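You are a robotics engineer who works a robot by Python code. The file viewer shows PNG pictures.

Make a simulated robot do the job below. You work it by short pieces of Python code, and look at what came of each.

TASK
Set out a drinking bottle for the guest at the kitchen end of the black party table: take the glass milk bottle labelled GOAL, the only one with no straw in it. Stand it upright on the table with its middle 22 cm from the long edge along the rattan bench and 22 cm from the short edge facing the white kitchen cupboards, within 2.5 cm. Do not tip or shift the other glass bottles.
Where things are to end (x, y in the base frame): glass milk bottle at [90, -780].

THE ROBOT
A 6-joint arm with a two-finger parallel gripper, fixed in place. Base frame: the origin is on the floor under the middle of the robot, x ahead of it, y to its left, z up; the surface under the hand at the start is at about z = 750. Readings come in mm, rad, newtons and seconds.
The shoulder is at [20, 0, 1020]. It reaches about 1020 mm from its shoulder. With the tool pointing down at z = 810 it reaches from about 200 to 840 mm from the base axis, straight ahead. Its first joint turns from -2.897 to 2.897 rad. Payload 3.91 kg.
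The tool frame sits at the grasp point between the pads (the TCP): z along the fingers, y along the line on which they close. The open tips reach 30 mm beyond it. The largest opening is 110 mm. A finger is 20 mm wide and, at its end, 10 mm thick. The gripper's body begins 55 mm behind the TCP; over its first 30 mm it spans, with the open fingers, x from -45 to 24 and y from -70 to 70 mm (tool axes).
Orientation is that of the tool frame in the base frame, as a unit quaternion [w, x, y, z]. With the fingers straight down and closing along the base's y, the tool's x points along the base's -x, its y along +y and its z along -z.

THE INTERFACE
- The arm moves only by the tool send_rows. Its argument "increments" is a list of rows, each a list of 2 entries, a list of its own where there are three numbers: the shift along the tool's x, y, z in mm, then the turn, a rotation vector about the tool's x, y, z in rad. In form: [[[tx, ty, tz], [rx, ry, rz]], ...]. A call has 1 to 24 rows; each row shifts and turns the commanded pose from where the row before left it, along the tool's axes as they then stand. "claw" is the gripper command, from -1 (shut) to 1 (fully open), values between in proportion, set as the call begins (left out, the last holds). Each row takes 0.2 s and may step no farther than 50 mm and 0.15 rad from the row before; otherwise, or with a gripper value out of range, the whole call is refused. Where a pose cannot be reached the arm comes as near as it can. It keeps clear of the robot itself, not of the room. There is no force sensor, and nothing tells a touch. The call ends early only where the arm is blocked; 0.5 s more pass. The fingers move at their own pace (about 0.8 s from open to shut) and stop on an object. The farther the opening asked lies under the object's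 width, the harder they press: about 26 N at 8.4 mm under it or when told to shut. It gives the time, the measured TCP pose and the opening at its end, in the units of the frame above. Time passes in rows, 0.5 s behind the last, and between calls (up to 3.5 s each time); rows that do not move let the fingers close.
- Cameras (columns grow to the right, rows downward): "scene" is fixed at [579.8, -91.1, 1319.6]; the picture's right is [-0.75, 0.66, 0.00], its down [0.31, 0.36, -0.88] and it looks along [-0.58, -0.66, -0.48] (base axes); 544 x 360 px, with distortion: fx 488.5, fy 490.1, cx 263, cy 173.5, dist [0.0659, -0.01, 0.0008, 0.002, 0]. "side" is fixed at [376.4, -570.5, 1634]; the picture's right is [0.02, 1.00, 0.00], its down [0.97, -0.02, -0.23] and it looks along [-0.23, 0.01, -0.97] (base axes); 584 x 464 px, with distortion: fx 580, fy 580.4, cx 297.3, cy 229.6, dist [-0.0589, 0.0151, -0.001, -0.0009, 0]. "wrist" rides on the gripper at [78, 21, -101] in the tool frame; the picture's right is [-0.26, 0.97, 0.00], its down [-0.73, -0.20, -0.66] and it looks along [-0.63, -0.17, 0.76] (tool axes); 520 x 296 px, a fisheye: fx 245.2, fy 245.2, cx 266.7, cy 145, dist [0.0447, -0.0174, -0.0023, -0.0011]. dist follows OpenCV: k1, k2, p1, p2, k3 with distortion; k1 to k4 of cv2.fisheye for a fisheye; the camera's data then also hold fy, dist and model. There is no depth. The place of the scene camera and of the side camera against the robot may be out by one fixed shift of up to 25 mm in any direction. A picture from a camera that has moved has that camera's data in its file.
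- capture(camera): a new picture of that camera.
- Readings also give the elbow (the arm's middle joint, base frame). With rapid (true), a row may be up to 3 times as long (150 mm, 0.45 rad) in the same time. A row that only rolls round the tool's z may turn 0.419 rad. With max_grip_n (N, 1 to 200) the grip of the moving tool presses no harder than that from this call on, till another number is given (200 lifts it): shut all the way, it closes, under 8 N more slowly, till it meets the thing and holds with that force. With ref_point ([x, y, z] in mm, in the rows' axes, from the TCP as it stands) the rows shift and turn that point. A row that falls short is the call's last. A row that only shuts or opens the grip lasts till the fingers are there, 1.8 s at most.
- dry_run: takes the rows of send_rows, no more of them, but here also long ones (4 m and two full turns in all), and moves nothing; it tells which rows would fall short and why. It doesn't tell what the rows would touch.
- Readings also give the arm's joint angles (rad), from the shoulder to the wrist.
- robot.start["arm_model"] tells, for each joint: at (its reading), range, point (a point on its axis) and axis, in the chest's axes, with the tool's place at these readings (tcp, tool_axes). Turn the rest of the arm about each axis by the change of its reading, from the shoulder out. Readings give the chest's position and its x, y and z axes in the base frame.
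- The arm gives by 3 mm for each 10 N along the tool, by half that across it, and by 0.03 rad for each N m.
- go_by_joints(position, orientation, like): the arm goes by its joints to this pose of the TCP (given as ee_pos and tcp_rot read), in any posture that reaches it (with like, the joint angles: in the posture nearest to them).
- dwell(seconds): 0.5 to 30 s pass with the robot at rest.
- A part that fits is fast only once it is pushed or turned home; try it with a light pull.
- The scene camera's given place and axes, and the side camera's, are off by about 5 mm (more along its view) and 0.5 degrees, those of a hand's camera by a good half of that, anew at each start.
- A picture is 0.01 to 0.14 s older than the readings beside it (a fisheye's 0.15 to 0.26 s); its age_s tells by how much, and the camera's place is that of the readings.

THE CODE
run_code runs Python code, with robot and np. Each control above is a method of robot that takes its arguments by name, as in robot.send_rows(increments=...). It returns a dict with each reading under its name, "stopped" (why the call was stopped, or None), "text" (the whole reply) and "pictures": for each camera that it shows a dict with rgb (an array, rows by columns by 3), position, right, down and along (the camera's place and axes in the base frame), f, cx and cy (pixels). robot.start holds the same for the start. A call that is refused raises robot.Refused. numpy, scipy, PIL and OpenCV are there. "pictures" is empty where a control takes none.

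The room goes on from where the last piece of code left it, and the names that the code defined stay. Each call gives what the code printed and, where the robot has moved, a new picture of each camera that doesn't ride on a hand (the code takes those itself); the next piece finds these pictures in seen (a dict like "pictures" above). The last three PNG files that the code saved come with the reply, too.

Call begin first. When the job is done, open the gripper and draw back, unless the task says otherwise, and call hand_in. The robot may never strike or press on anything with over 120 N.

Request:
begin()

```text
The code runs in /workdir/runs/start0.
time: 0.0
ee_pos: [61.4, -530.7, 1078.3]
tcp_rot: [-0.001, 0.0, 1.0, -0.001]
gripper_width: 109.9
joint angles: [1.492, 0.442, 0.0, 1.382, 0.0, 1.318, -1.491]
elbow: [33.2, -151.0, 1411.1]
chest position: [-0.0, 0.6, 1020.2]
chest axes: [[1.0, -0.0004, 0.0], [0.0004, 1.0, 0.0], [0.0, 0.0, 1.0]]
at 0 s; pictures: scene, side
```

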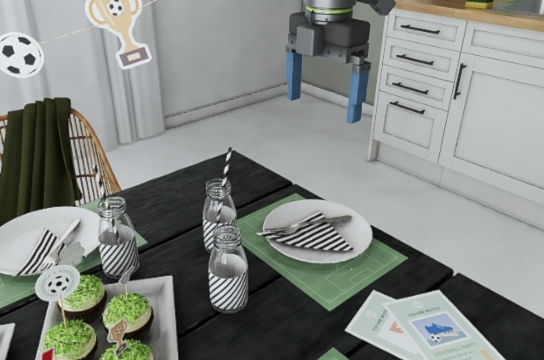

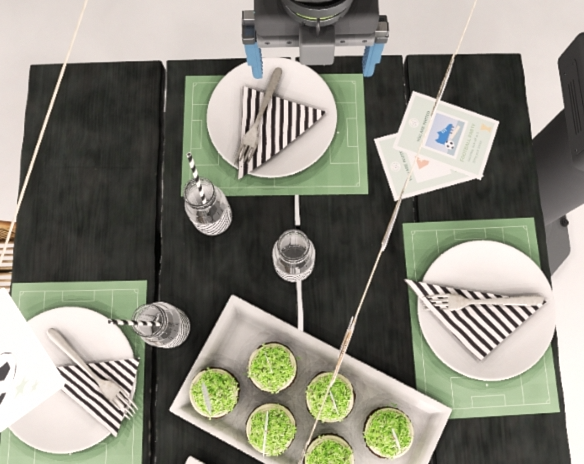

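```python
import cv2, json
from PIL import Image
print(robot.start.keys())
print(robot.start['arm_model'])
print(robot.start['text'])
for k,v in robot.start['pictures'].items():
    print(k,{a:b for a,b in v.items() if a!='rgb'})
    im=Image.fromarray(v['rgb']); im.resize((im.width*3,im.height*3),Image.LANCZOS).save(f'{k}0.png')
r=robot.capture(camera='wrist')
print(r.keys())
v=r['pictures']['wrist']
print({a:b for a,b in v.items() if a!='rgb'})
im=Image.fromarray(v['rgb']); im.resize((im.width*3,im.height*3),Image.LANCZOS).save('wrist0.png')
W0=v
```

```text
dict_keys(['stopped', 'text', 'time', 'ee_pos', 'tcp_rot', 'gripper_width', 'joint angles', 'elbow', 'chest position', 'chest axes', 'pictures', 'arm_model'])
{'at': [1.49173, 0.44104, 0.0, 1.3816, -0.00035, 1.31772, -1.49121], 'range': [[-2.86234, 2.86234], [-1.46608, 2.05949], [0.0, 0.0], [0.03491, 2.6529], [-2.86234, 2.86234], [-2.00713, 2.00713], [-3.00197, 3.00197]], 'point': [[20.0, 0.0, -170.0], [20.0, 0.0, 0.0], [24.3, -53.6, 113.9], [32.0, -151.7, 392.6], [41.2, -267.8, 331.7], [62.0, -530.4, 263.9], [62.0, -530.5, 193.9]], 'axis': [[0.0, 0.0, -1.0], [0.9969, 0.079, 0.0], [0.0, 0.0, 0.0], [0.9969, 0.079, 0.0], [0.0765, -0.9654, -0.2492], [0.9969, 0.0791, -0.0004], [-0.0003, -0.0012, -1.0]], 'slides': [False, False, False, False, False, False, False], 'tcp': [62.0, -530.6, 58.9], 'tool_axes': [[-1.0, 0.0004, 0.0003], [0.0004, 1.0, -0.0012], [-0.0003, -0.0012, -1.0]]}
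time: 0.0
ee_pos: [61.4, -530.7, 1078.3]
tcp_rot: [-0.001, 0.0, 1.0, -0.001]
gripper_width: 109.9
joint angles: [1.492, 0.442, 0.0, 1.382, 0.0, 1.318, -1.491]
elbow: [33.2, -151.0, 1411.1]
chest position: [-0.0, 0.6, 1020.2]
chest axes: [[1.0, -0.0004, 0.0], [0.0004, 1.0, 0.0], [0.0, 0.0, 1.0]]
scene {'position': array([ 579.8,  -91.1, 1319.6]), 'right': array([-0.7527,  0.6584,  0.    ]), 'down': array([ 0.3139,  0.3589, -0.879 ]), 'along': array([-0.5787, -0.6616, -0.4768]), 'f': 488.5, 'cx': 263.0, 'cy': 173.5, 'fy': 490.1, 'dist': array([ 0.0659, -0.01  ,  0.0008,  0.002 ,  0.    ]), 'model': 'radial', 'age_s': 0.116}
wrist {'position': array([ -15.6, -509. , 1180.1]), 'right': array([ 0.2578,  0.9662, -0.0022]), 'down': array([ 0.7296, -0.1932,  0.656 ]), 'along': array([ 0.6334, -0.1707, -0.7548]), 'f': 245.2, 'cx': 266.7, 'cy': 145.0, 'fy': 245.2, 'dist': array([ 0.0447, -0.0174, -0.0023, -0.0011]), 'model': 'fisheye', 'age_s': 0.195}
side {'position': array([ 376.4, -570.5, 1634. ]), 'right': array([0.0243, 0.9997, 0.    ]), 'down': array([ 0.9729, -0.0237, -0.2299]), 'along': array([-0.2299,  0.0056, -0.9732]), 'f': 580.0, 'cx': 297.3, 'cy': 229.6, 'fy': 580.4, 'dist': array([-0.0589,  0.0151, -0.001 , -0.0009,  0.    ]), 'model': 'radial', 'age_s': 0.062}
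dict_keys(['stopped', 'text', 'taken', 'pictures'])
{'position': array([ -15.6, -509. , 1180.1]), 'right': array([ 0.2578,  0.9662, -0.0022]), 'down': array([ 0.7296, -0.1932,  0.656 ]), 'along': array([ 0.6334, -0.1707, -0.7548]), 'f': 245.2, 'cx': 266.7, 'cy': 145.0, 'fy': 245.2, 'dist': array([ 0.0447, -0.0174, -0.0023, -0.0011]), 'model': 'fisheye', 'age_s': 0.195}
at 0 s; pictures: scene0.png, side0.png, wrist0.png
```

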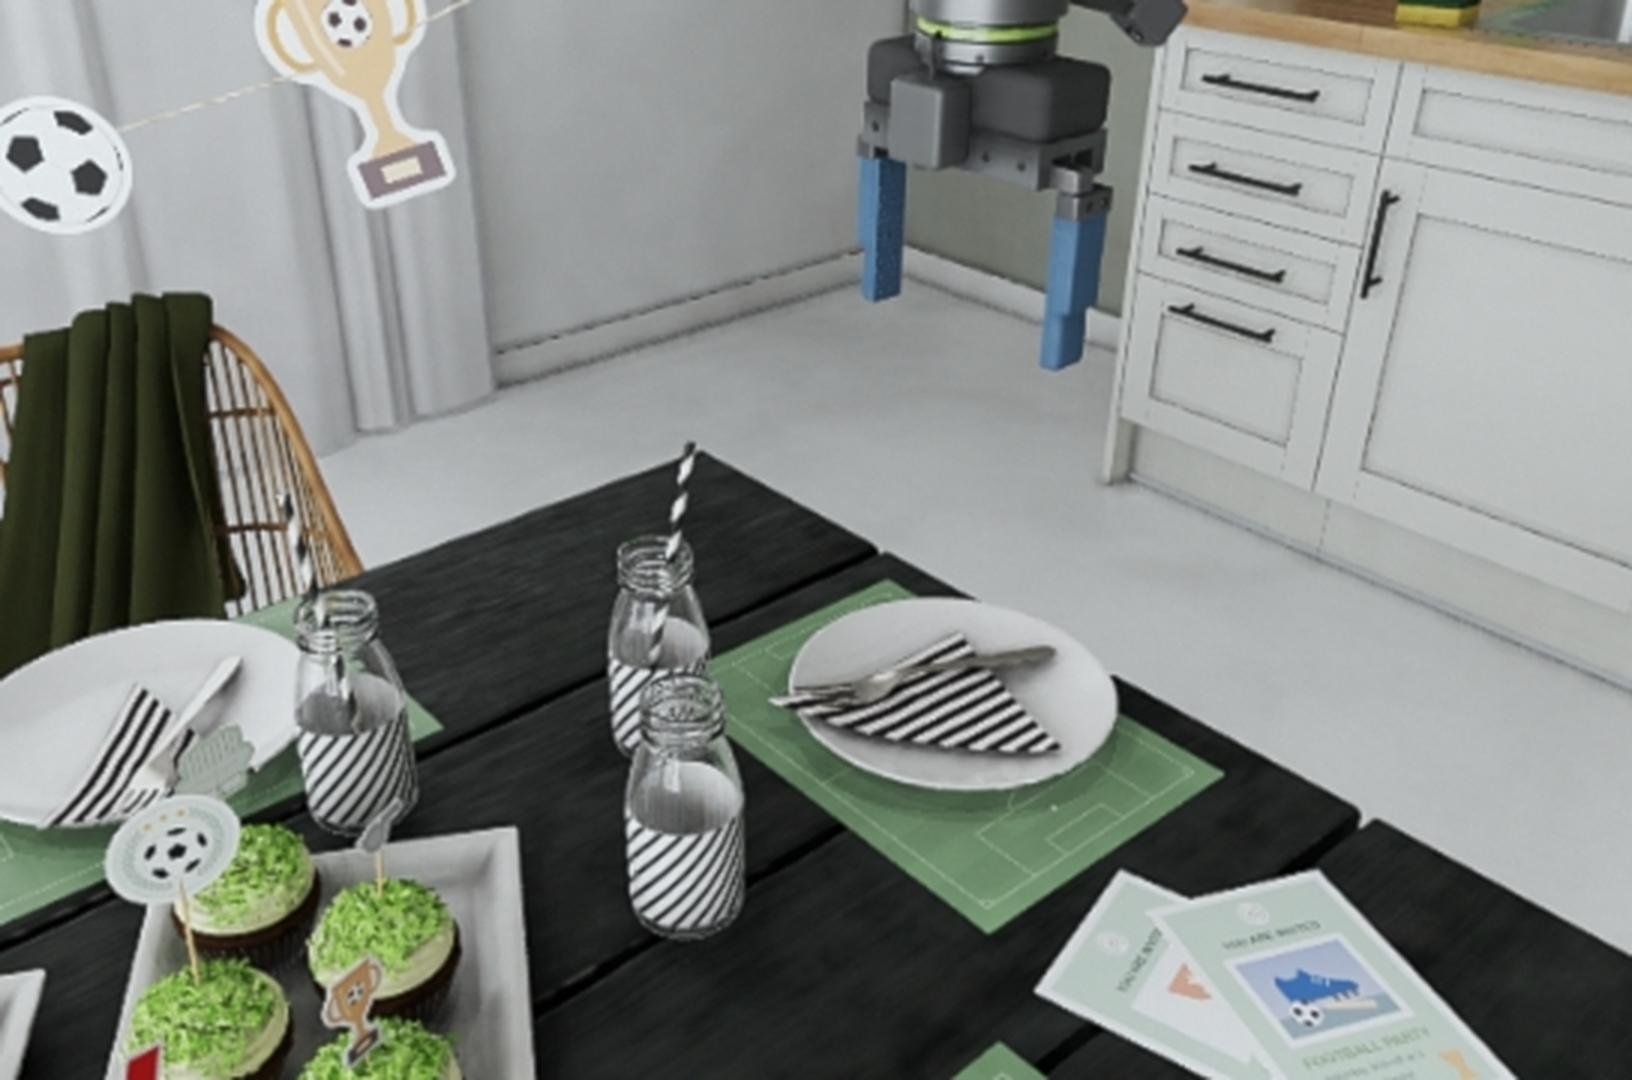

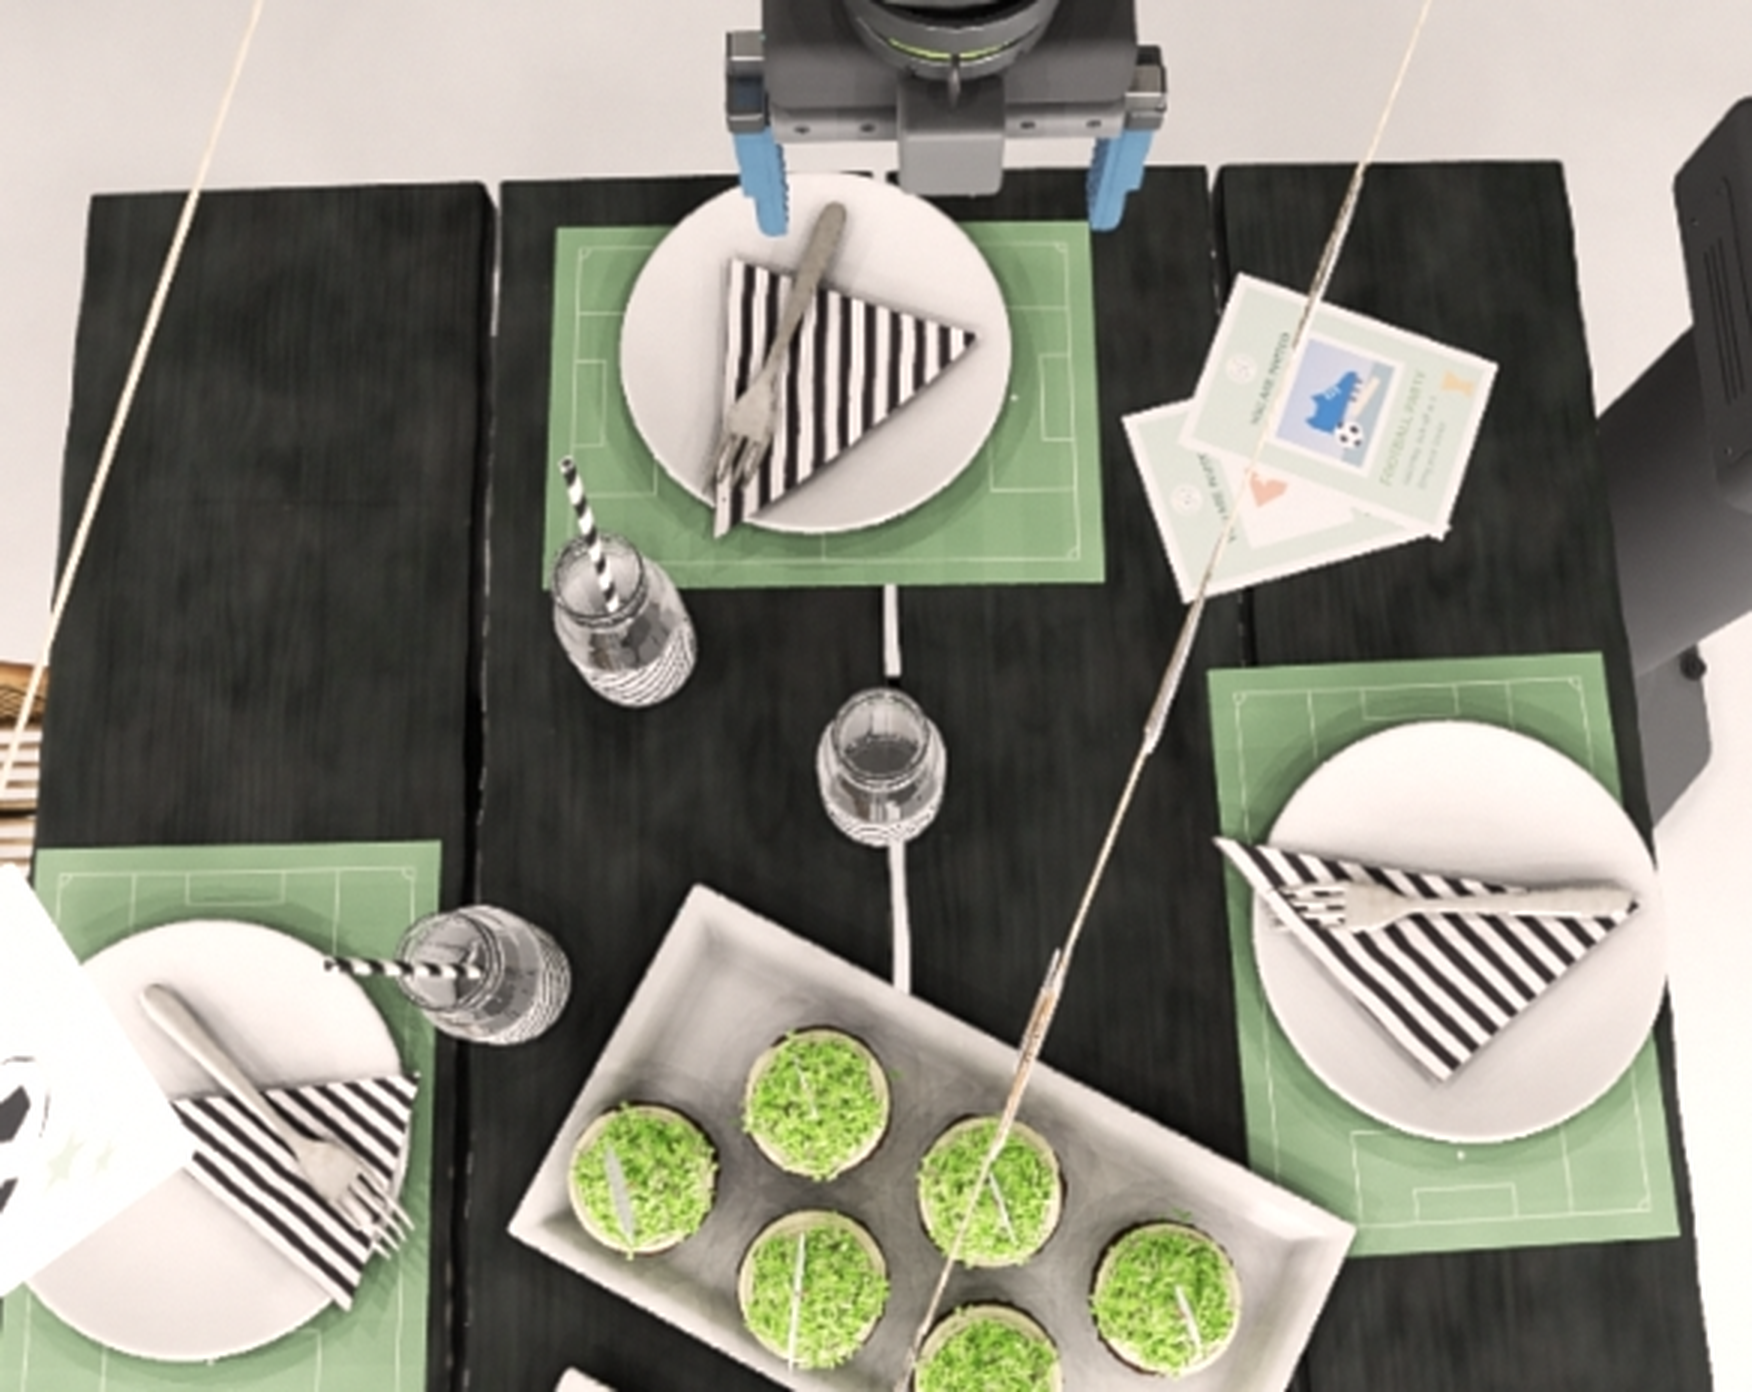

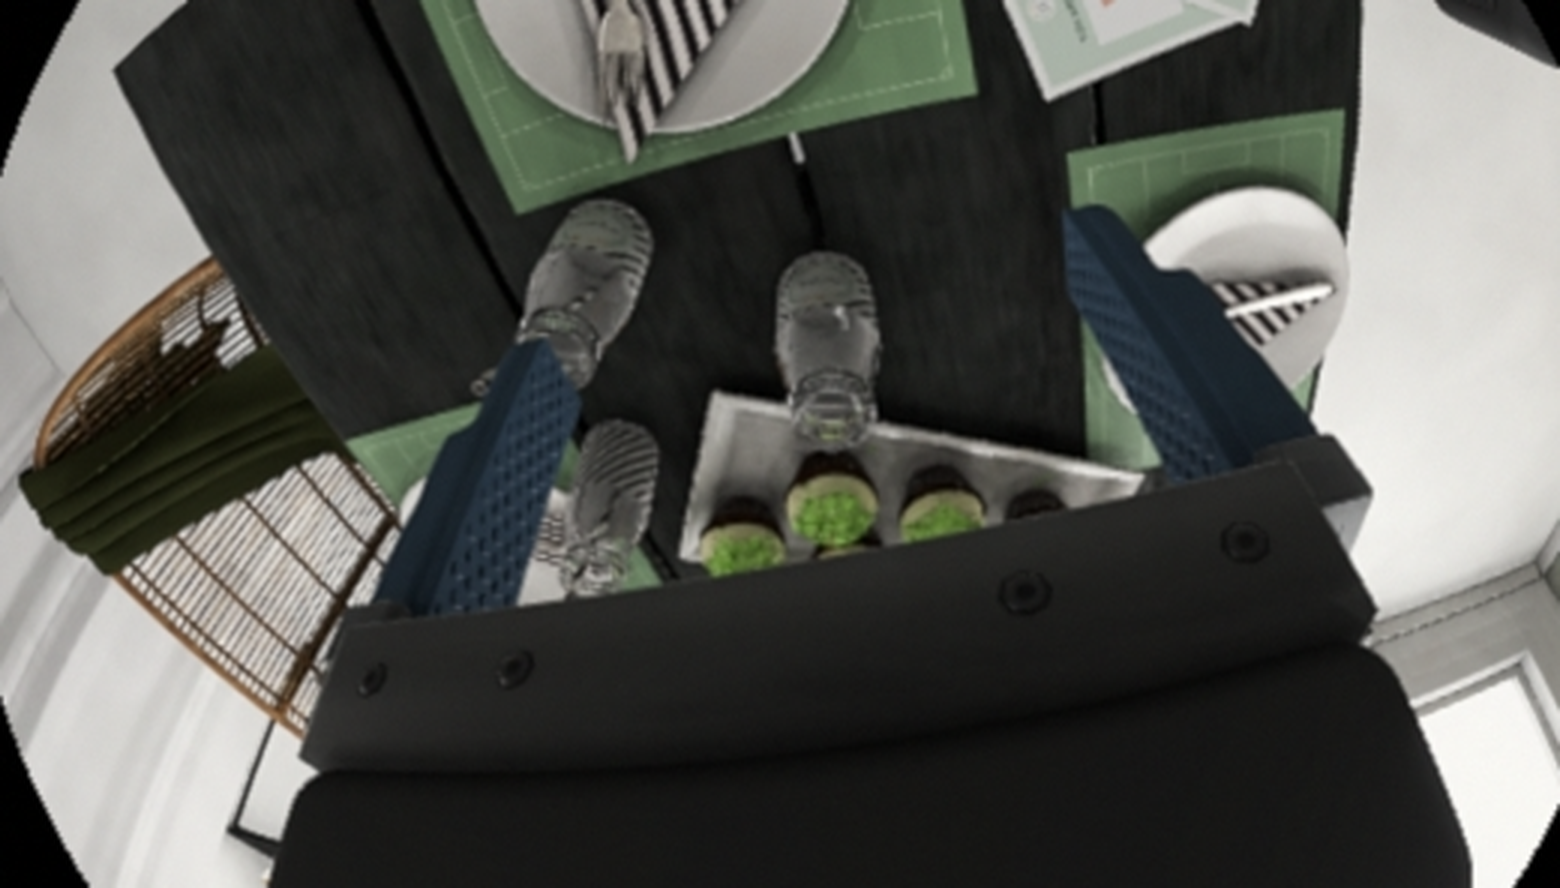

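```python
from scipy.spatial.transform import Rotation as Rot
def K(c): return np.array([[c['f'],0,c['cx']],[0,c['fy'],c['cy']],[0,0,1.]])
def ray(c,u,v):
    p=np.array([[[u,v]]],float)
    if c['model']=='fisheye': n=cv2.fisheye.undistortPoints(p,K(c),np.array(c['dist'],float))[0,0]
    else: n=cv2.undistortPoints(p,K(c),np.array(c['dist'],float))[0,0]
    d=n[0]*np.array(c['right'])+n[1]*np.array(c['down'])+np.array(c['along'])
    return np.array(c['position'],float),d/np.linalg.norm(d)
def onz(c,u,v,z):
    o,d=ray(c,u,v); return o+d*(z-o[2])/d[2]
def proj(c,P):
    P=np.atleast_2d(P).astype(float)-c['position']
    Q=np.stack([P@c['right'],P@c['down'],P@c['along']],1)
    if c['model']=='fisheye':
        return cv2.fisheye.projectPoints(Q[None],np.zeros(3),np.zeros(3),K(c),np.array(c['dist'],float))[0][0]
    return cv2.projectPoints(Q,np.zeros(3),np.zeros(3),K(c),np.array(c['dist'],float))[0][:,0]
def tri(rs):
    A=np.zeros((3,3));b=np.zeros(3)
    for o,d in rs:
        M=np.eye(3)-np.outer(d,d);A+=M;b+=M@o
    p=np.linalg.solve(A,b)
    return p.round(1),[round(float(np.linalg.norm(np.cross(p-o,d))),1) for o,d in rs]
def s3(u,v,s=3): return ((u+.5)/s-.5,(v+.5)/s-.5)
SC=robot.start['pictures']['scene'];SD=robot.start['pictures']['side']
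def T(sc=None,sd=None,w=None):
    rs=[]
    if sc: rs.append(ray(SC,*s3(*sc)))
    if sd: rs.append(ray(SD,*s3(*sd)))
    if w: rs.append(ray(W0,*s3(*w)))
    return tri(rs)
print('table corner',T((701,451),(92,196),(115,69)))
print('mat corner near R',T((988,934),(1105,581),(977,94)))
print('mat corner near L',T(None,(543,590),(517,213)))
print('mat far R',T((1224,773),(1088,221)))
print('mat far L',T((888,579),(557,228)))
print('mat2 corner',T((1000,1042),(1208,671),(1067,153)))
print('mat3 corner',T((443,728),(441,841)))
print('tray corner',T((517,828),(697,884),(714,392)))
print('card corner',T((1036,992),(1188,603),(1048,101)))
print('goal mouth',T((682,693),(882,733),(832,418)))
print('b1 mouth',T((655,553),(598,578)))
print('b1 straw',T((691,445),(567,463),(480,388)))
print('b2 mouth',T((336,606),(448,958)))
print('b2 straw',T((284,495),(328,964)))
print('finger tip -y',T((880,297),(772,232)))
print('finger tip +y',T((1060,366),(1105,229)))
for n,p in dict(c1=(92,196),c2=(1561,161),e1=(35,850),e2=(1700,1300)).items(): print(n,onz(SD,*s3(*p),750))
print(proj(SD,[90,-780,750])*3, proj(SC,[90,-780,750])*3,proj(W0,[90,-780,750])*3)
```

```text
table corner (array([ -125.5, -1008. ,   755.9]), [8.4, 2.8, 10.4])
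mat corner near R (array([ 116.2, -450.2,  762.1]), [9.1, 3.2, 10.8])
mat corner near L (array([ 111.2, -744.3,  745.8]), [6.8, 6.8])
mat far R (array([ -89.5, -453.4,  762. ]), [3.5, 3.5])
mat far L (array([ -91.6, -745. ,  765.5]), [2.5, 2.5])
mat2 corner (array([ 164.2, -399.7,  760.2]), [8.9, 2.2, 10.5])
mat3 corner (array([ 247.5, -796.2,  767.2]), [3.4, 3.4])
tray corner (array([ 272.3, -659.9,  780. ]), [9.2, 4.7, 12.5])
card corner (array([ 128.2, -408.2,  762.3]), [8.6, 2.1, 10.0])
goal mouth (array([ 222.6, -567.4,  895.9]), [9.9, 4.3, 12.9])
b1 mouth (array([ 151.4, -696.1,  899.6]), [2.4, 2.4])
b1 straw (array([ 119.6, -695.1,  952.9]), [7.3, 5.8, 11.3])
b2 mouth (array([ 317.5, -756.2,  903.6]), [3.1, 3.1])
b2 straw (array([ 323. , -788.5,  959.5]), [2.5, 2.5])
finger tip -y (array([  67.7, -606.6, 1058.1]), [0.7, 0.7])
finger tip +y (array([  69.4, -485.4, 1057.8]), [0.4, 0.4])
c1 [ -131.38681167 -1013.37087163   750.        ]
c2 [-132.72178244 -176.44182343  750.        ]
e1 [  242.16246367 -1011.31852978   750.        ]
e2 [ 485.30843206 -176.17739038  750.        ]
[[485.93164115 556.48283555]] [[665.8458704 665.6519224]] [[446.20624472 203.67121555]]
at 0 s; pictures: none, as the robot has not moved
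```

```python
def crop(c,box,s,name):
    im=Image.fromarray(c['rgb']).crop(box); im.resize((im.width*s,im.height*s),Image.BICUBIC).save(name)
crop(SC,(0,0,200,100),8,'a.png'); crop(SD,(280,0,500,464),4,'b.png'); crop(SD,(0,0,150,464),4,'c.png')
sidepts=np.array([(1428,0),(1362,170),(1295,345),(1225,530),(1150,745),(1065,960),(1000,1140),(955,1255),(915,1360)],float)
tt=np.linspace(0,1,300); pf=np.polyfit(sidepts[:,1],sidepts[:,0],2)
vs=np.linspace(-200,1600,900)
for q in [(50,165),(125,128),(200,106),(290,80),(350,60),(430,18),(468,0),(400,205)]:
    r0=ray(SC,*s3(*q)); best=min(((tri([r0,ray(SD,*s3(np.polyval(pf,v),v))]),v) for v in vs),key=lambda a:a[0][1][0])
    print(q,best)
for p in sidepts:
    print(p,[onz(SD,*s3(*p),z).round() for z in (1200,1300,1400)])
```

```text
(50, 165) ((array([ 454.4, -573.7, 1199.7]), [0.1, 0.1]), np.float64(1437.8197997775305))
(125, 128) ((array([ 433.2, -565.4, 1209.1]), [0.1, 0.1]), np.float64(1347.7196885428252))
(200, 106) ((array([ 412.7, -557.1, 1214.2]), [0.1, 0.1]), np.float64(1257.6195773081201))
(290, 80) ((array([ 387.5, -546.9, 1220.4]), [0.1, 0.1]), np.float64(1145.4949944382647))
(350, 60) ((array([ 370.3, -539.9, 1225.3]), [0.0, 0.0]), np.float64(1069.4104560622914))
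(430, 18) ((array([ 346.2, -530.4, 1236.5]), [0.0, 0.0]), np.float64(959.2880978865405))
(468, 0) ((array([ 334.7, -525.8, 1241.2]), [0.1, 0.1]), np.float64(905.2280311457173))
(400, 205) ((array([ 363.2, -533.8, 1179.6]), [0.0, 0.0]), np.float64(1043.381535038932))
[1428.    0.] [array([  74., -409., 1200.]), array([ 144., -446., 1300.]), array([ 214., -484., 1400.])]
[1362.  170.] [array([ 129., -434., 1200.]), array([ 186., -465., 1300.]), array([ 243., -497., 1400.])]
[1295.  345.] [array([ 181., -457., 1200.]), array([ 226., -483., 1300.]), array([ 271., -509., 1400.])]
[1225.  530.] [array([ 233., -480., 1200.]), array([ 266., -501., 1300.]), array([ 299., -522., 1400.])]
[1150.  745.] [array([ 290., -503., 1200.]), array([ 310., -518., 1300.]), array([ 330., -534., 1400.])]
[1065.  960.] [array([ 344., -527., 1200.]), array([ 351., -537., 1300.]), array([ 359., -547., 1400.])]
[1000. 1140.] [array([ 387., -545., 1200.]), array([ 384., -551., 1300.]), array([ 382., -557., 1400.])]
[ 955. 1255.] [array([ 413., -556., 1200.]), array([ 405., -560., 1300.]), array([ 396., -563., 1400.])]
[ 915. 1360.] [array([ 437., -567., 1200.]), array([ 423., -568., 1300.]), array([ 409., -568., 1400.])]
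at 0 s; pictures: a.png, b.png, c.png
```

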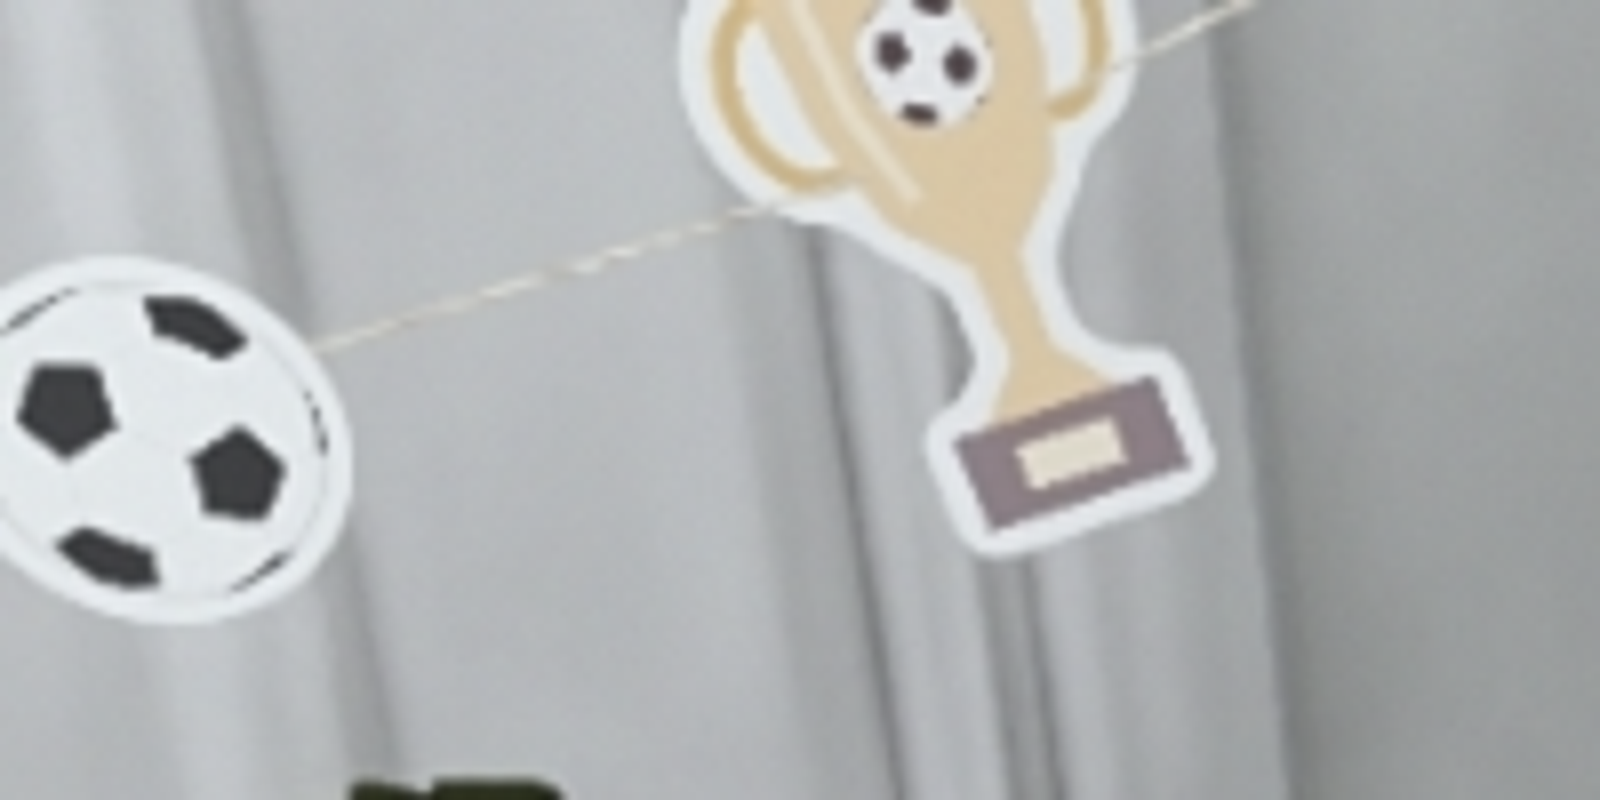

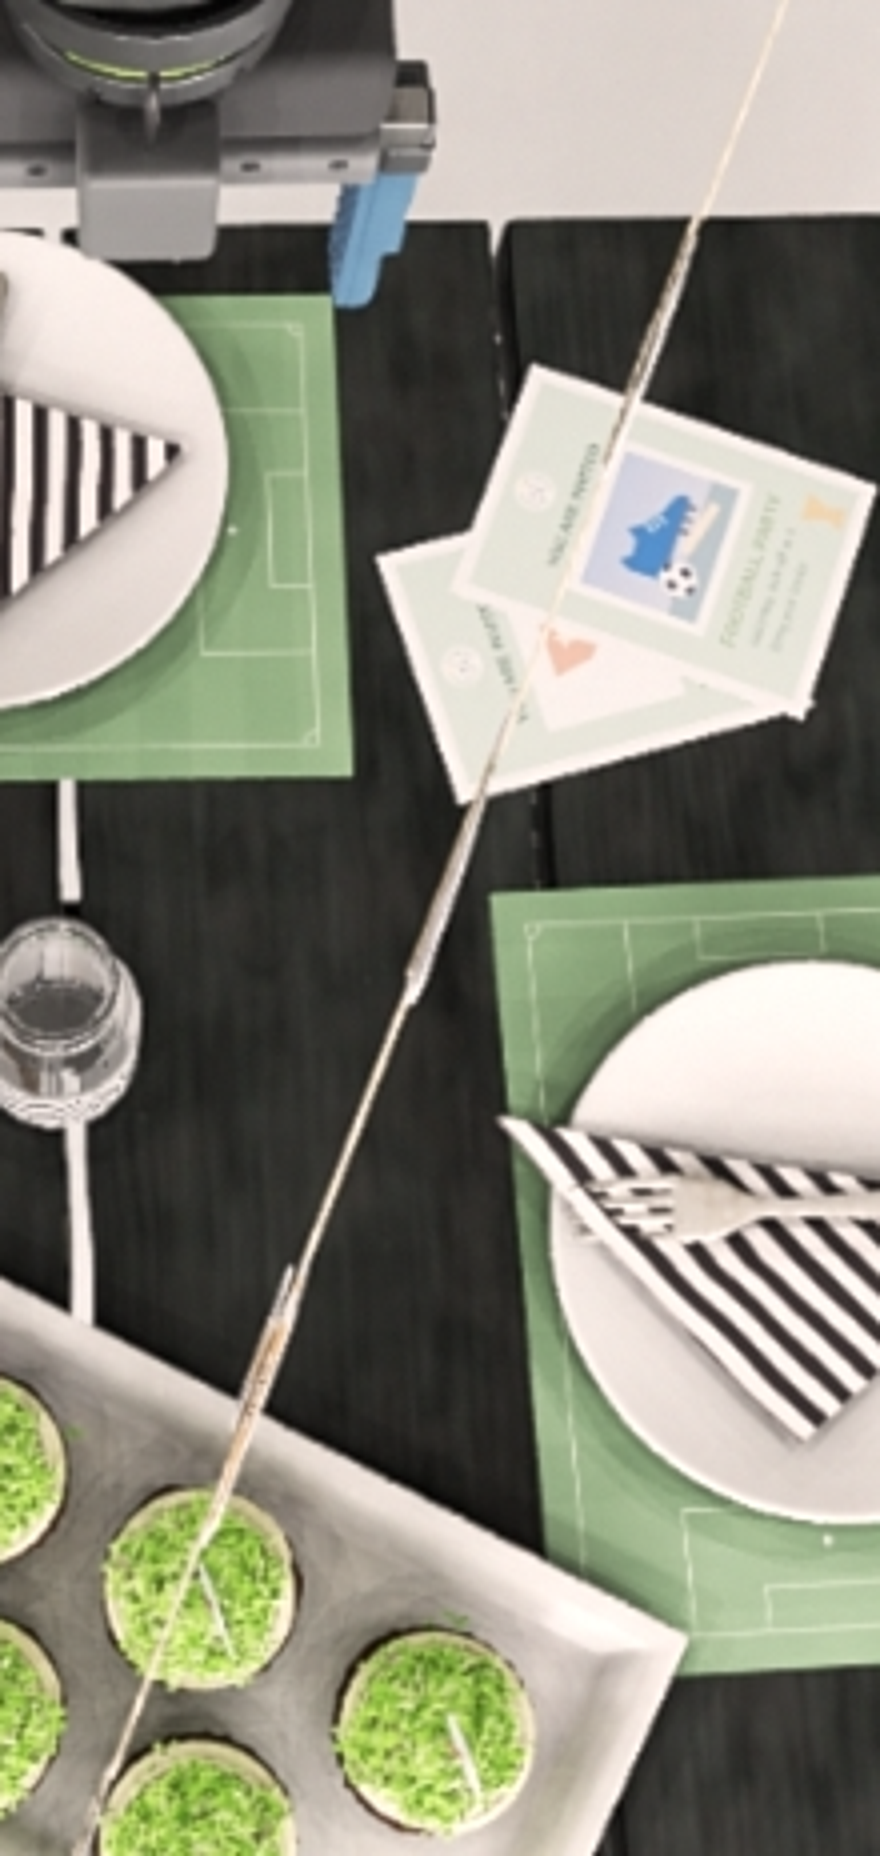

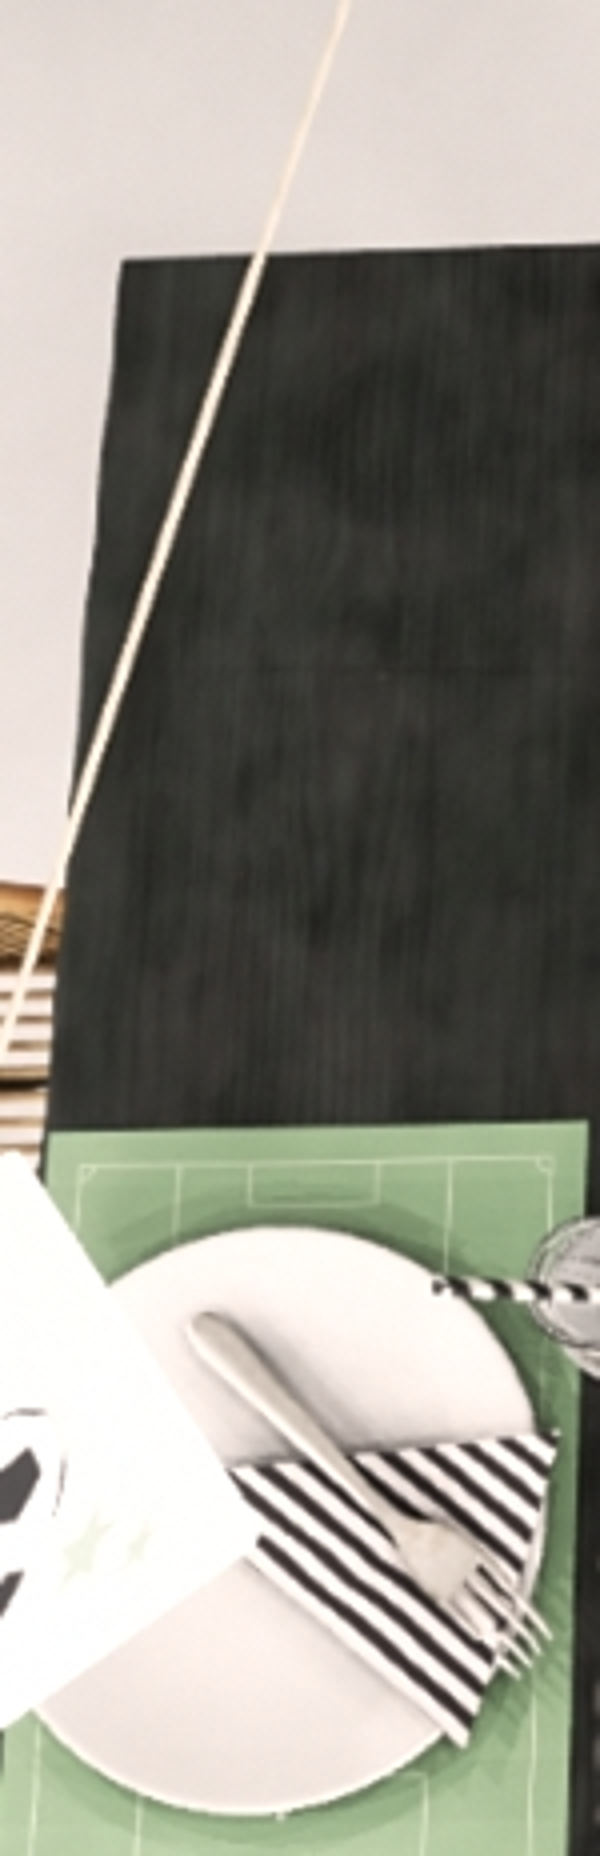

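```python
def q2R(q): return Rot.from_quat([q[1],q[2],q[3],q[0]])
state=dict(robot.start)
R0=Rot.from_matrix(np.diag([-1.,1,-1]))
cmd_p=np.array(state['ee_pos'],float); cmd_R=q2R(state['tcp_rot'])
def mkrows(wps,step=20,astep=0.08,p=None,R=None):
    p=np.array(state['ee_pos'],float) if p is None else p; R=q2R(state['tcp_rot']) if R is None else R
    rows=[]
    for P,Q in wps:
        P=np.array(P,float); rv=(R.inv()*Q).as_rotvec()
        n=int(max(1,np.ceil(np.linalg.norm(P-p)/step),np.ceil(np.linalg.norm(rv)/astep)))
        d=(P-p)/n
        for i in range(n):
            rows.append([[float(x) for x in R.inv().apply(d)],[float(x) for x in rv/n]])
            R=R*Rot.from_rotvec(rv/n)
        p=P
    return rows
def send(rows,**kw):
    global state
    for i in range(0,len(rows),24):
        r=robot.send_rows(increments=rows[i:i+24],**kw); state=r
        if r['stopped']: print('STOPPED',r['stopped']); break
    print(r['time'],r['ee_pos'],r['tcp_rot'],r['gripper_width'],r['elbow'],r['joint angles'])
    return r
def move(wps,step=20,astep=0.08,**kw): return send(mkrows(wps,step,astep),**kw)
Z=[[0,0,0],[0,0,0]]
def wrist(name=None,s=3):
    v=robot.capture(camera='wrist')['pictures']['wrist']
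    if name:
        im=Image.fromarray(v['rgb']); im.resize((im.width*s,im.height*s),Image.LANCZOS).save(name)
    return v
r=move([([61,-545,960],R0)]); print(r['text'])
W1=wrist('w1.png')
```

```text
1.8 [61.6, -545.0, 960.7] [-0.001, 0.0, 1.0, -0.001] 109.9 [38.6, -210.6, 1383.2] [1.496, 0.595, 0.0, 1.477, 0.0, 1.068, -1.494]
time: 1.8
ee_pos: [61.6, -545.0, 960.7]
tcp_rot: [-0.001, 0.0, 1.0, -0.001]
gripper_width: 109.9
joint angles: [1.496, 0.595, 0.0, 1.477, 0.0, 1.068, -1.494]
elbow: [38.6, -210.6, 1383.2]
joints allow a turn about the tool's z of: [4.363, -1.396]
chest position: [-0.0, 0.6, 1020.2]
chest axes: [[1.0, 0.0, 0.0], [0.0, 1.0, 0.0], [0.0, 0.0, 1.0]]
at 2 s; pictures: scene, side, w1.png
```

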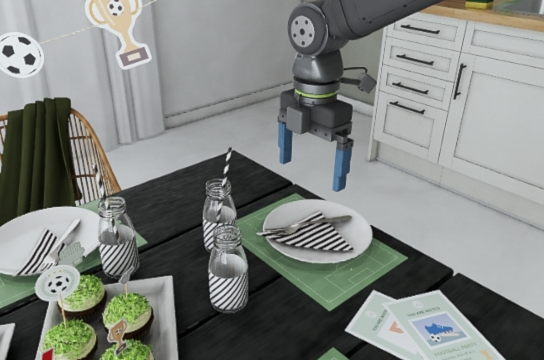

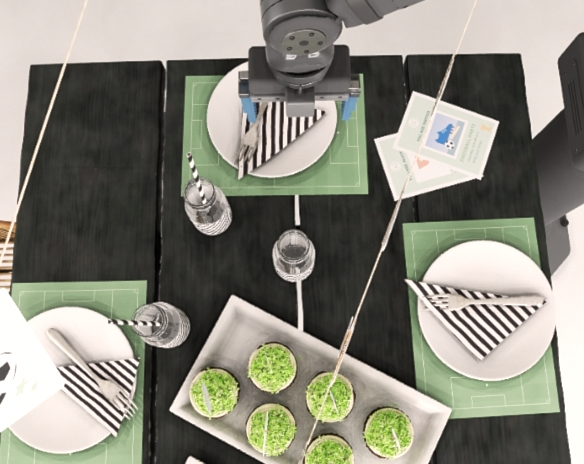

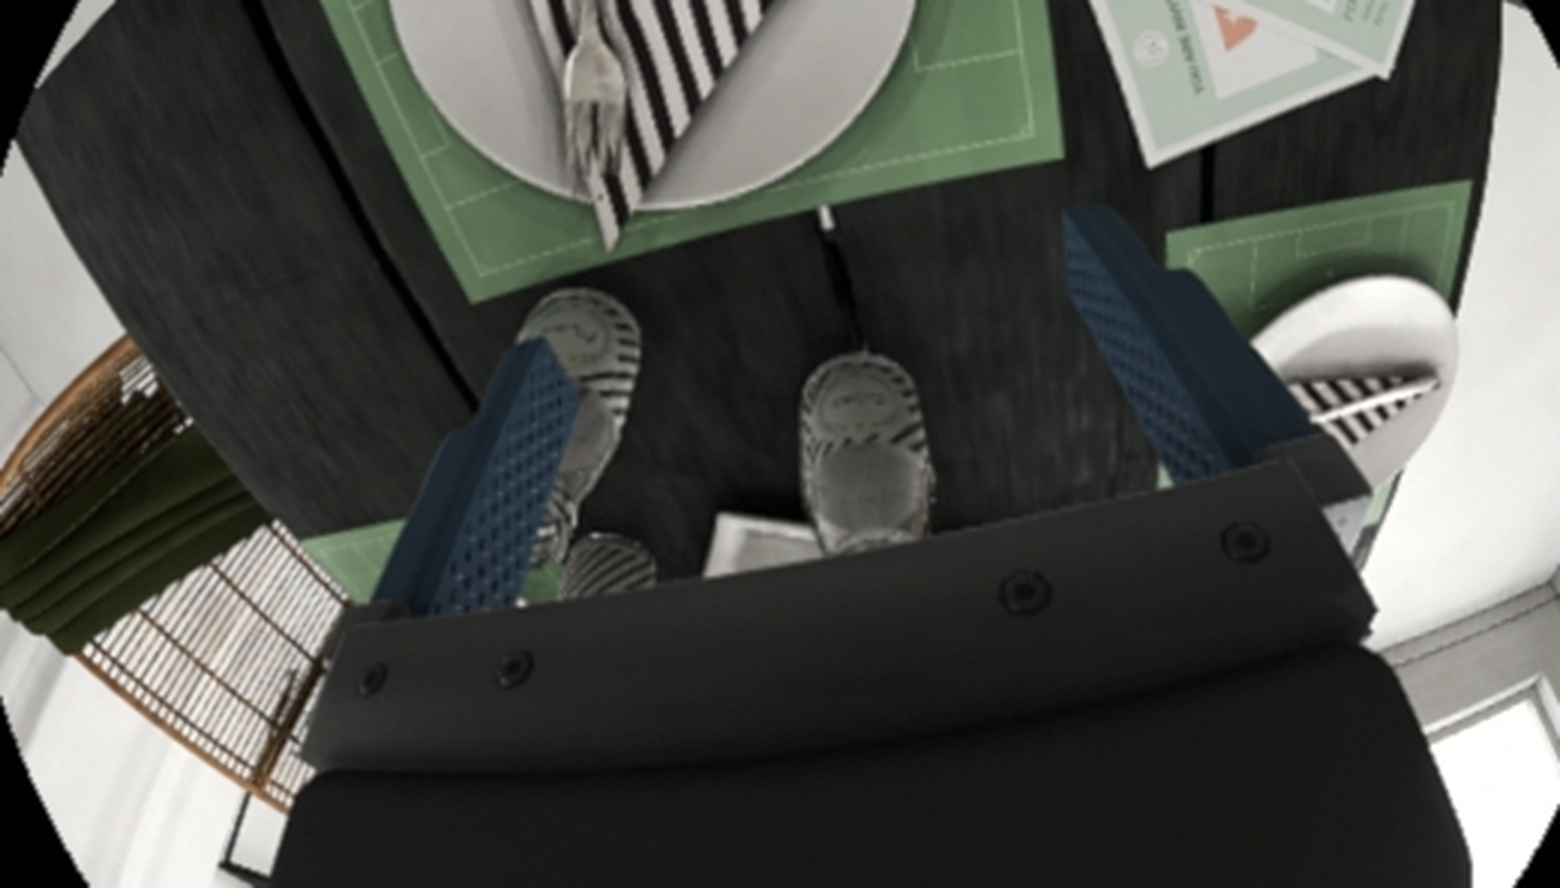

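```python
def Rt(tilt,yaw=0): return Rot.from_euler('z',yaw,degrees=True)*Rot.from_euler('y',-tilt,degrees=True)*R0
print(robot.dry_run(increments=mkrows([([100,-550,920],Rt(25))]))['text'])
r=move([([100,-550,920],Rt(25))])
W2=wrist('w2.png'); crop(W2,(220,40,360,190),8,'w2c.png')
```

```text
every row is in reach
3.3 [100.5, -551.1, 920.9] [0.218, 0.001, 0.976, 0.002] 109.9 [19.5, -244.2, 1362.8] [1.581, 0.688, 0.0, 1.503, 0.518, 1.023, -1.871]
at 3 s; pictures: scene, side, w2.png, w2c.png
```

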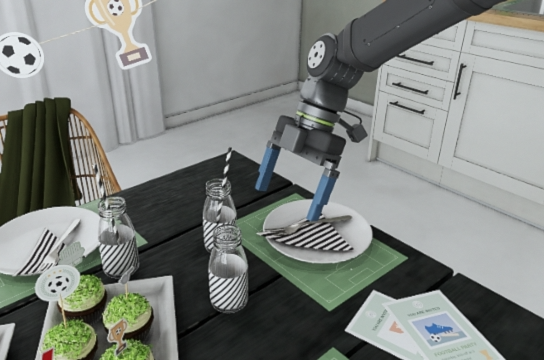

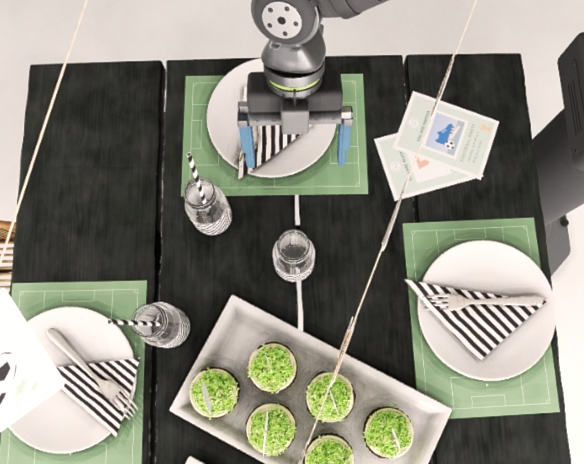

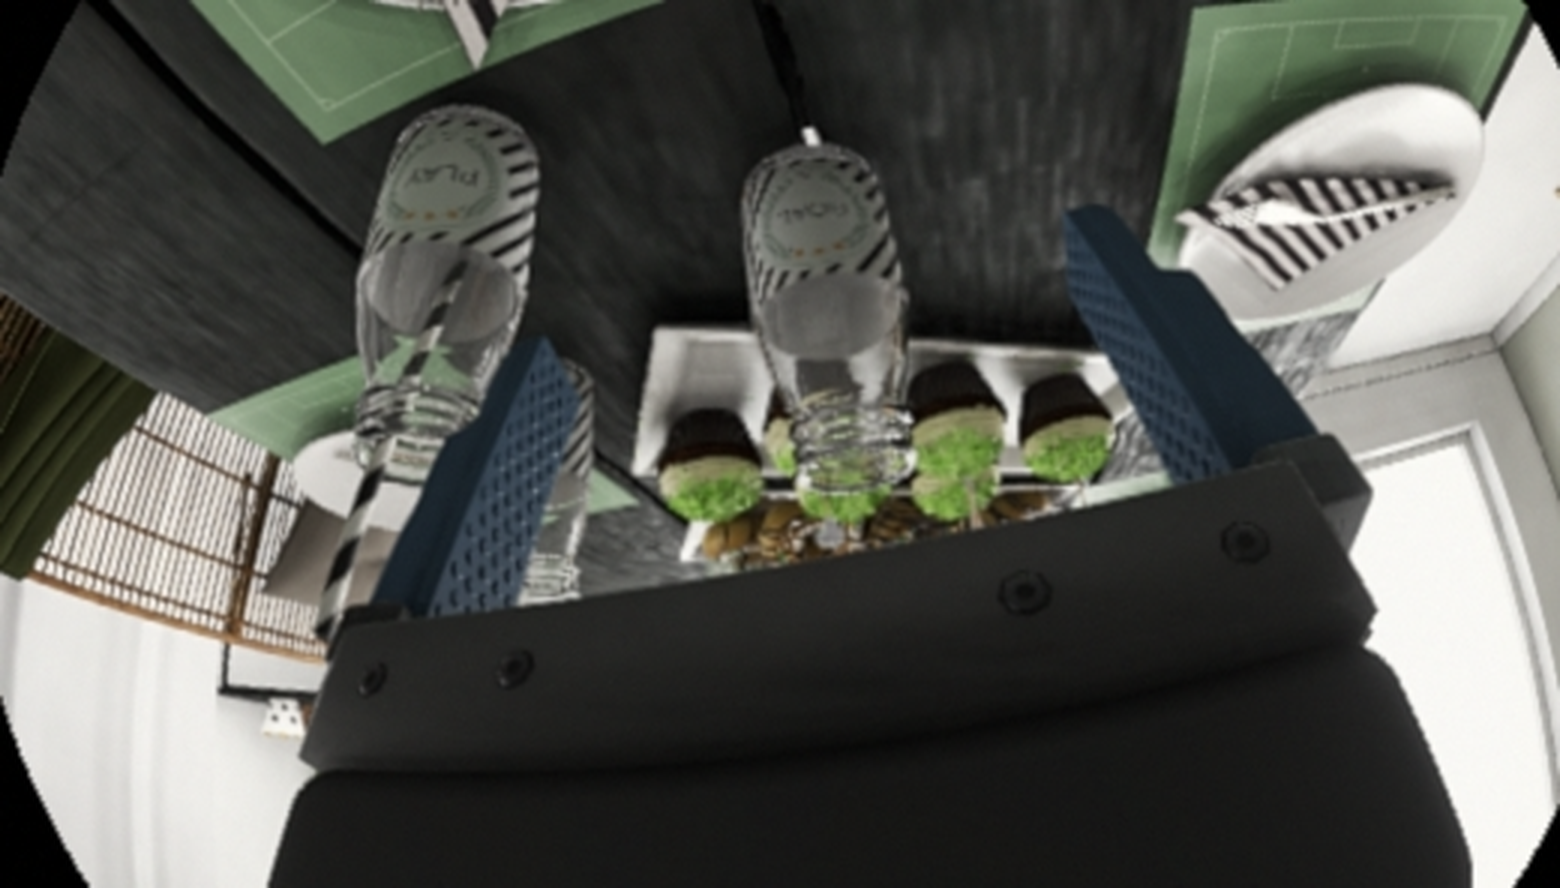

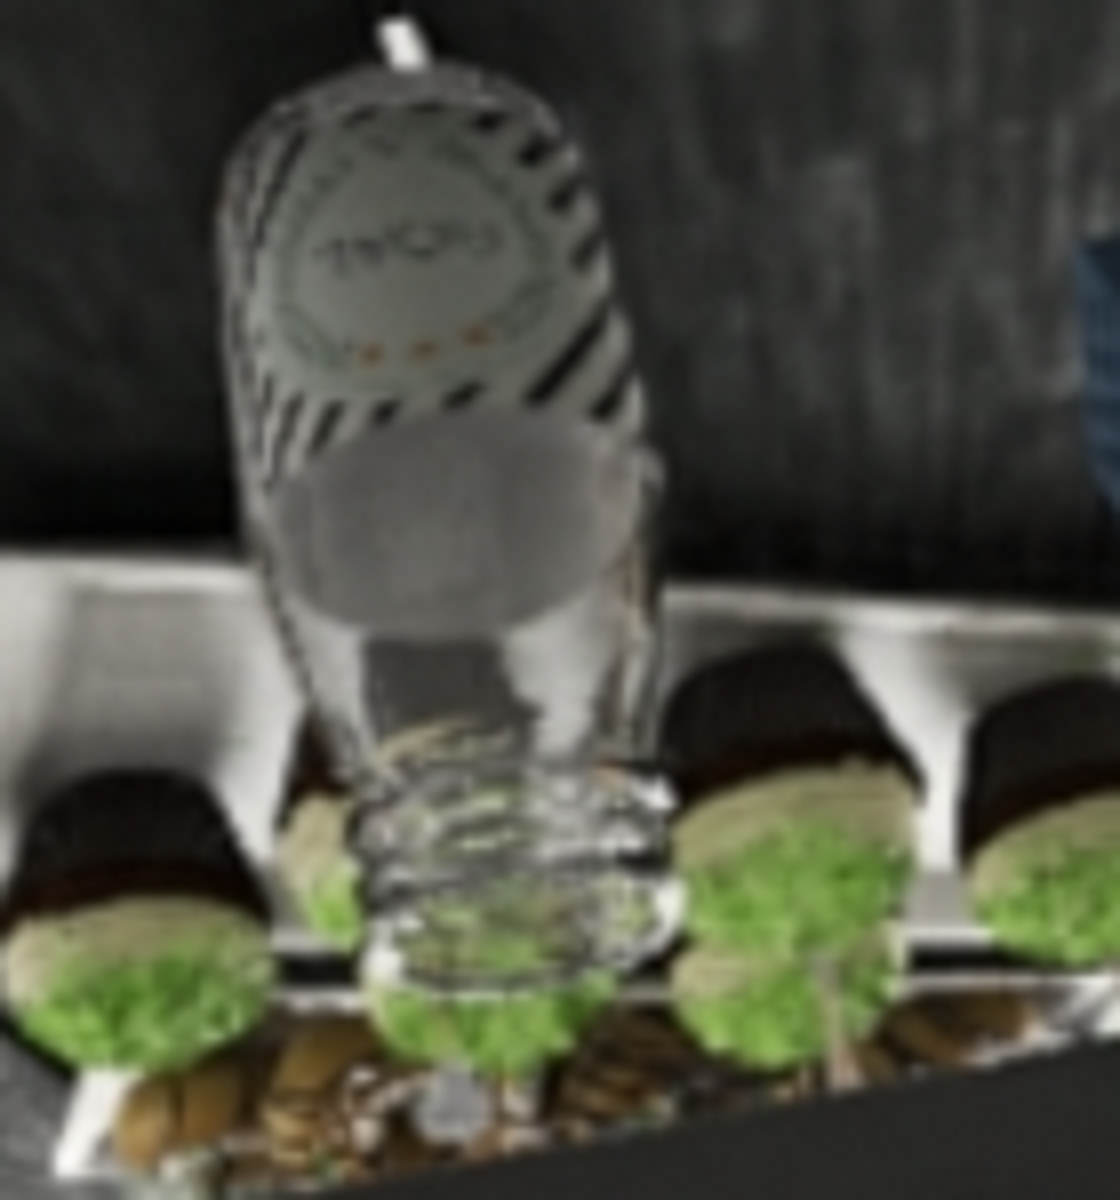

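```python
def TW(*a): return tri([ray(c,*s3(*p)) for c,p in a])
m2=((220+528/8)*3,(40+930/8)*3)
print('mouth',TW((W0,(832,418)),(W2,m2)))
print('mat near L',TW((W0,(517,213)),(W1,(473,304)),(W2,(325,145))))
print('mat near R',TW((W0,(977,94)),(W1,(1064,157))))
print('mat2',TW((W0,(1067,153)),(W1,(1167,233)),(W2,(1193,9))))
print('mat3',TW((W0,(345,440)),(W1,(299,540)),(W2,(208,415))))
print('tray',TW((W0,(714,392)),(W1,(718,514)),(W2,(655,327))))
print('napkin tip',TW((W0,(631,162)),(W1,(611,251)),(W2,(478,68))))
print('straw',TW((W0,(480,388)),(W2,(326,634))))
for c,p in [(W0,(517,213)),(W1,(473,304)),(W2,(325,145)),(W0,(977,94)),(W1,(1064,157)),(W0,(1067,153)),(W1,(1167,233)),(W2,(1193,9)),(W0,(115,69))]:
    print(onz(c,*s3(*p),750).round(1))
for p in [(543,590),(1105,581),(1208,671),(92,196)]: print('side',onz(SD,*s3(*p),760).round(1))
```

```text
mouth (array([ 223.4, -556.2,  885.9]), [0.6, 0.6])
mat near L (array([ 114.1, -735.3,  749.3]), [1.6, 1.0, 1.5])
mat near R (array([ 111.9, -439.8,  760.8]), [0.4, 0.4])
mat2 (array([ 162.9, -388.3,  753. ]), [0.7, 1.1, 1.1])
mat3 (array([ 248.8, -997.6,  749.1]), [1.3, 1.3, 1.8])
tray (array([ 272.9, -651.1,  771. ]), [0.9, 1.6, 0.7])
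napkin tip (array([  96.5, -639.1,  780.7]), [1.0, 0.9, 0.8])
straw (array([ 121.5, -686.7,  944.6]), [0.7, 0.7])
[ 112.4 -735.4  750. ]
[ 114.7 -735.8  750. ]
[ 114.4 -733.1  750. ]
[ 115.5 -438.4  750. ]
[ 116.1 -436.6  750. ]
[ 163.4 -387.5  750. ]
[ 165.2 -385.8  750. ]
[ 165.4 -387.6  750. ]
[-125.7 -998.9  750. ]
side [ 111.8 -747.5  760. ]
side [ 114.1 -452.8  760. ]
side [ 163.9 -401.8  760. ]
side [ -125.6 -1008.4   760. ]
at 3 s; pictures: none, as the robot has not moved
```

```python
from scipy.optimize import least_squares
AM=robot.start['arm_model']; CH=np.array([0,0,1020.])
def fk(q):
    M=np.eye(4); pts=[]
    for i in range(7):
        a=np.array(AM['axis'][i]); p=np.array(AM['point'][i])+CH
        pts.append((M@np.r_[p,1])[:3])
        if np.linalg.norm(a)>0:
            R=Rot.from_rotvec(a/np.linalg.norm(a)*(q[i]-AM['at'][i])).as_matrix()
            Tm=np.eye(4);Tm[:3,:3]=R;Tm[:3,3]=p-R@p; M=M@Tm
    return np.array(pts),(M@np.r_[np.array(AM['tcp'])+CH,1])[:3],Rot.from_matrix(M[:3,:3]@np.array(AM['tool_axes']).T)
def ik(P,Q):
    def f(q):
        _,p,R=fk(q); return np.r_[p-P,200*(R.inv()*Q).as_rotvec(),q[2]]
    return least_squares(f,np.array(state['joint angles'])).x
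print(fk(state['joint angles'])[1])
gx=np.array([454,413,370,335,290,216,175,130,50]);gz=np.array([1204,1214,1225,1241,1265,1318,1350,1390,1470])-10
xs=np.linspace(50,454,100); G=np.c_[xs,-573.7+11-0.403*(xs-454),np.interp(xs,gx[::-1],gz[::-1])]
G=np.r_[G,G-[0,0,50]]
def segd(P,a,b):
    t=np.clip((P-a)@(b-a)/((b-a)@(b-a)),0,1); return np.linalg.norm(P-a-t[:,None]*(b-a),axis=1).min()
def gclear(P,Q):
    pts,p,R=fk(ik(np.array(P,float),Q)); return round(min(segd(G,pts[3],pts[4])-65,segd(G,pts[4],pts[5])-55,segd(G,pts[5],p)-55))
for t in (0,15,25,35):
    print(t,[gclear([223,-556,z],Rt(t)) for z in (876,906,946)],gclear([40,-600,946],Rt(t)),gclear([90,-780,946],Rt(t)))
SH=np.array([0,-11,10.])
prof=[(0,27),(8,30),(65,30),(85,28),(108,20),(113,21.5),(136,20.5)]
def overlay(c,xy,z0,box,s,name,sh=np.zeros(3)):
    im=np.array(Image.fromarray(c['rgb']).crop(box).resize(((box[2]-box[0])*s,(box[3]-box[1])*s),Image.BICUBIC))
    a=np.linspace(0,2*np.pi,40)
    for h,r in prof:
        uv=proj(c,np.c_[xy[0]+r*np.cos(a),xy[1]+r*np.sin(a),np.full(40,z0+h)]+sh)
        for u,v in uv: cv2.circle(im,(int((u-box[0]+.5)*s),int((v-box[1]+.5)*s)),2,(255,0,0),-1)
    Image.fromarray(im).save(name)
overlay(W2,(223,-556),750,(220,30,340,180),6,'o1.png')
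overlay(SC,(223,-556),750,(180,210,280,330),7,'o2.png',SH)
overlay(SD,(223,-556),750,(250,210,340,300),8,'o3.png',SH)
```

```text
[ 101.06120049 -550.9032401   920.86787963]
0 [44, 29, 6] 63 95
15 [60, 49, 30] 78 110
25 [65, 62, 48] 87 122
35 [70, 70, 66] 96 137
at 3 s; pictures: o1.png, o2.png, o3.png
```

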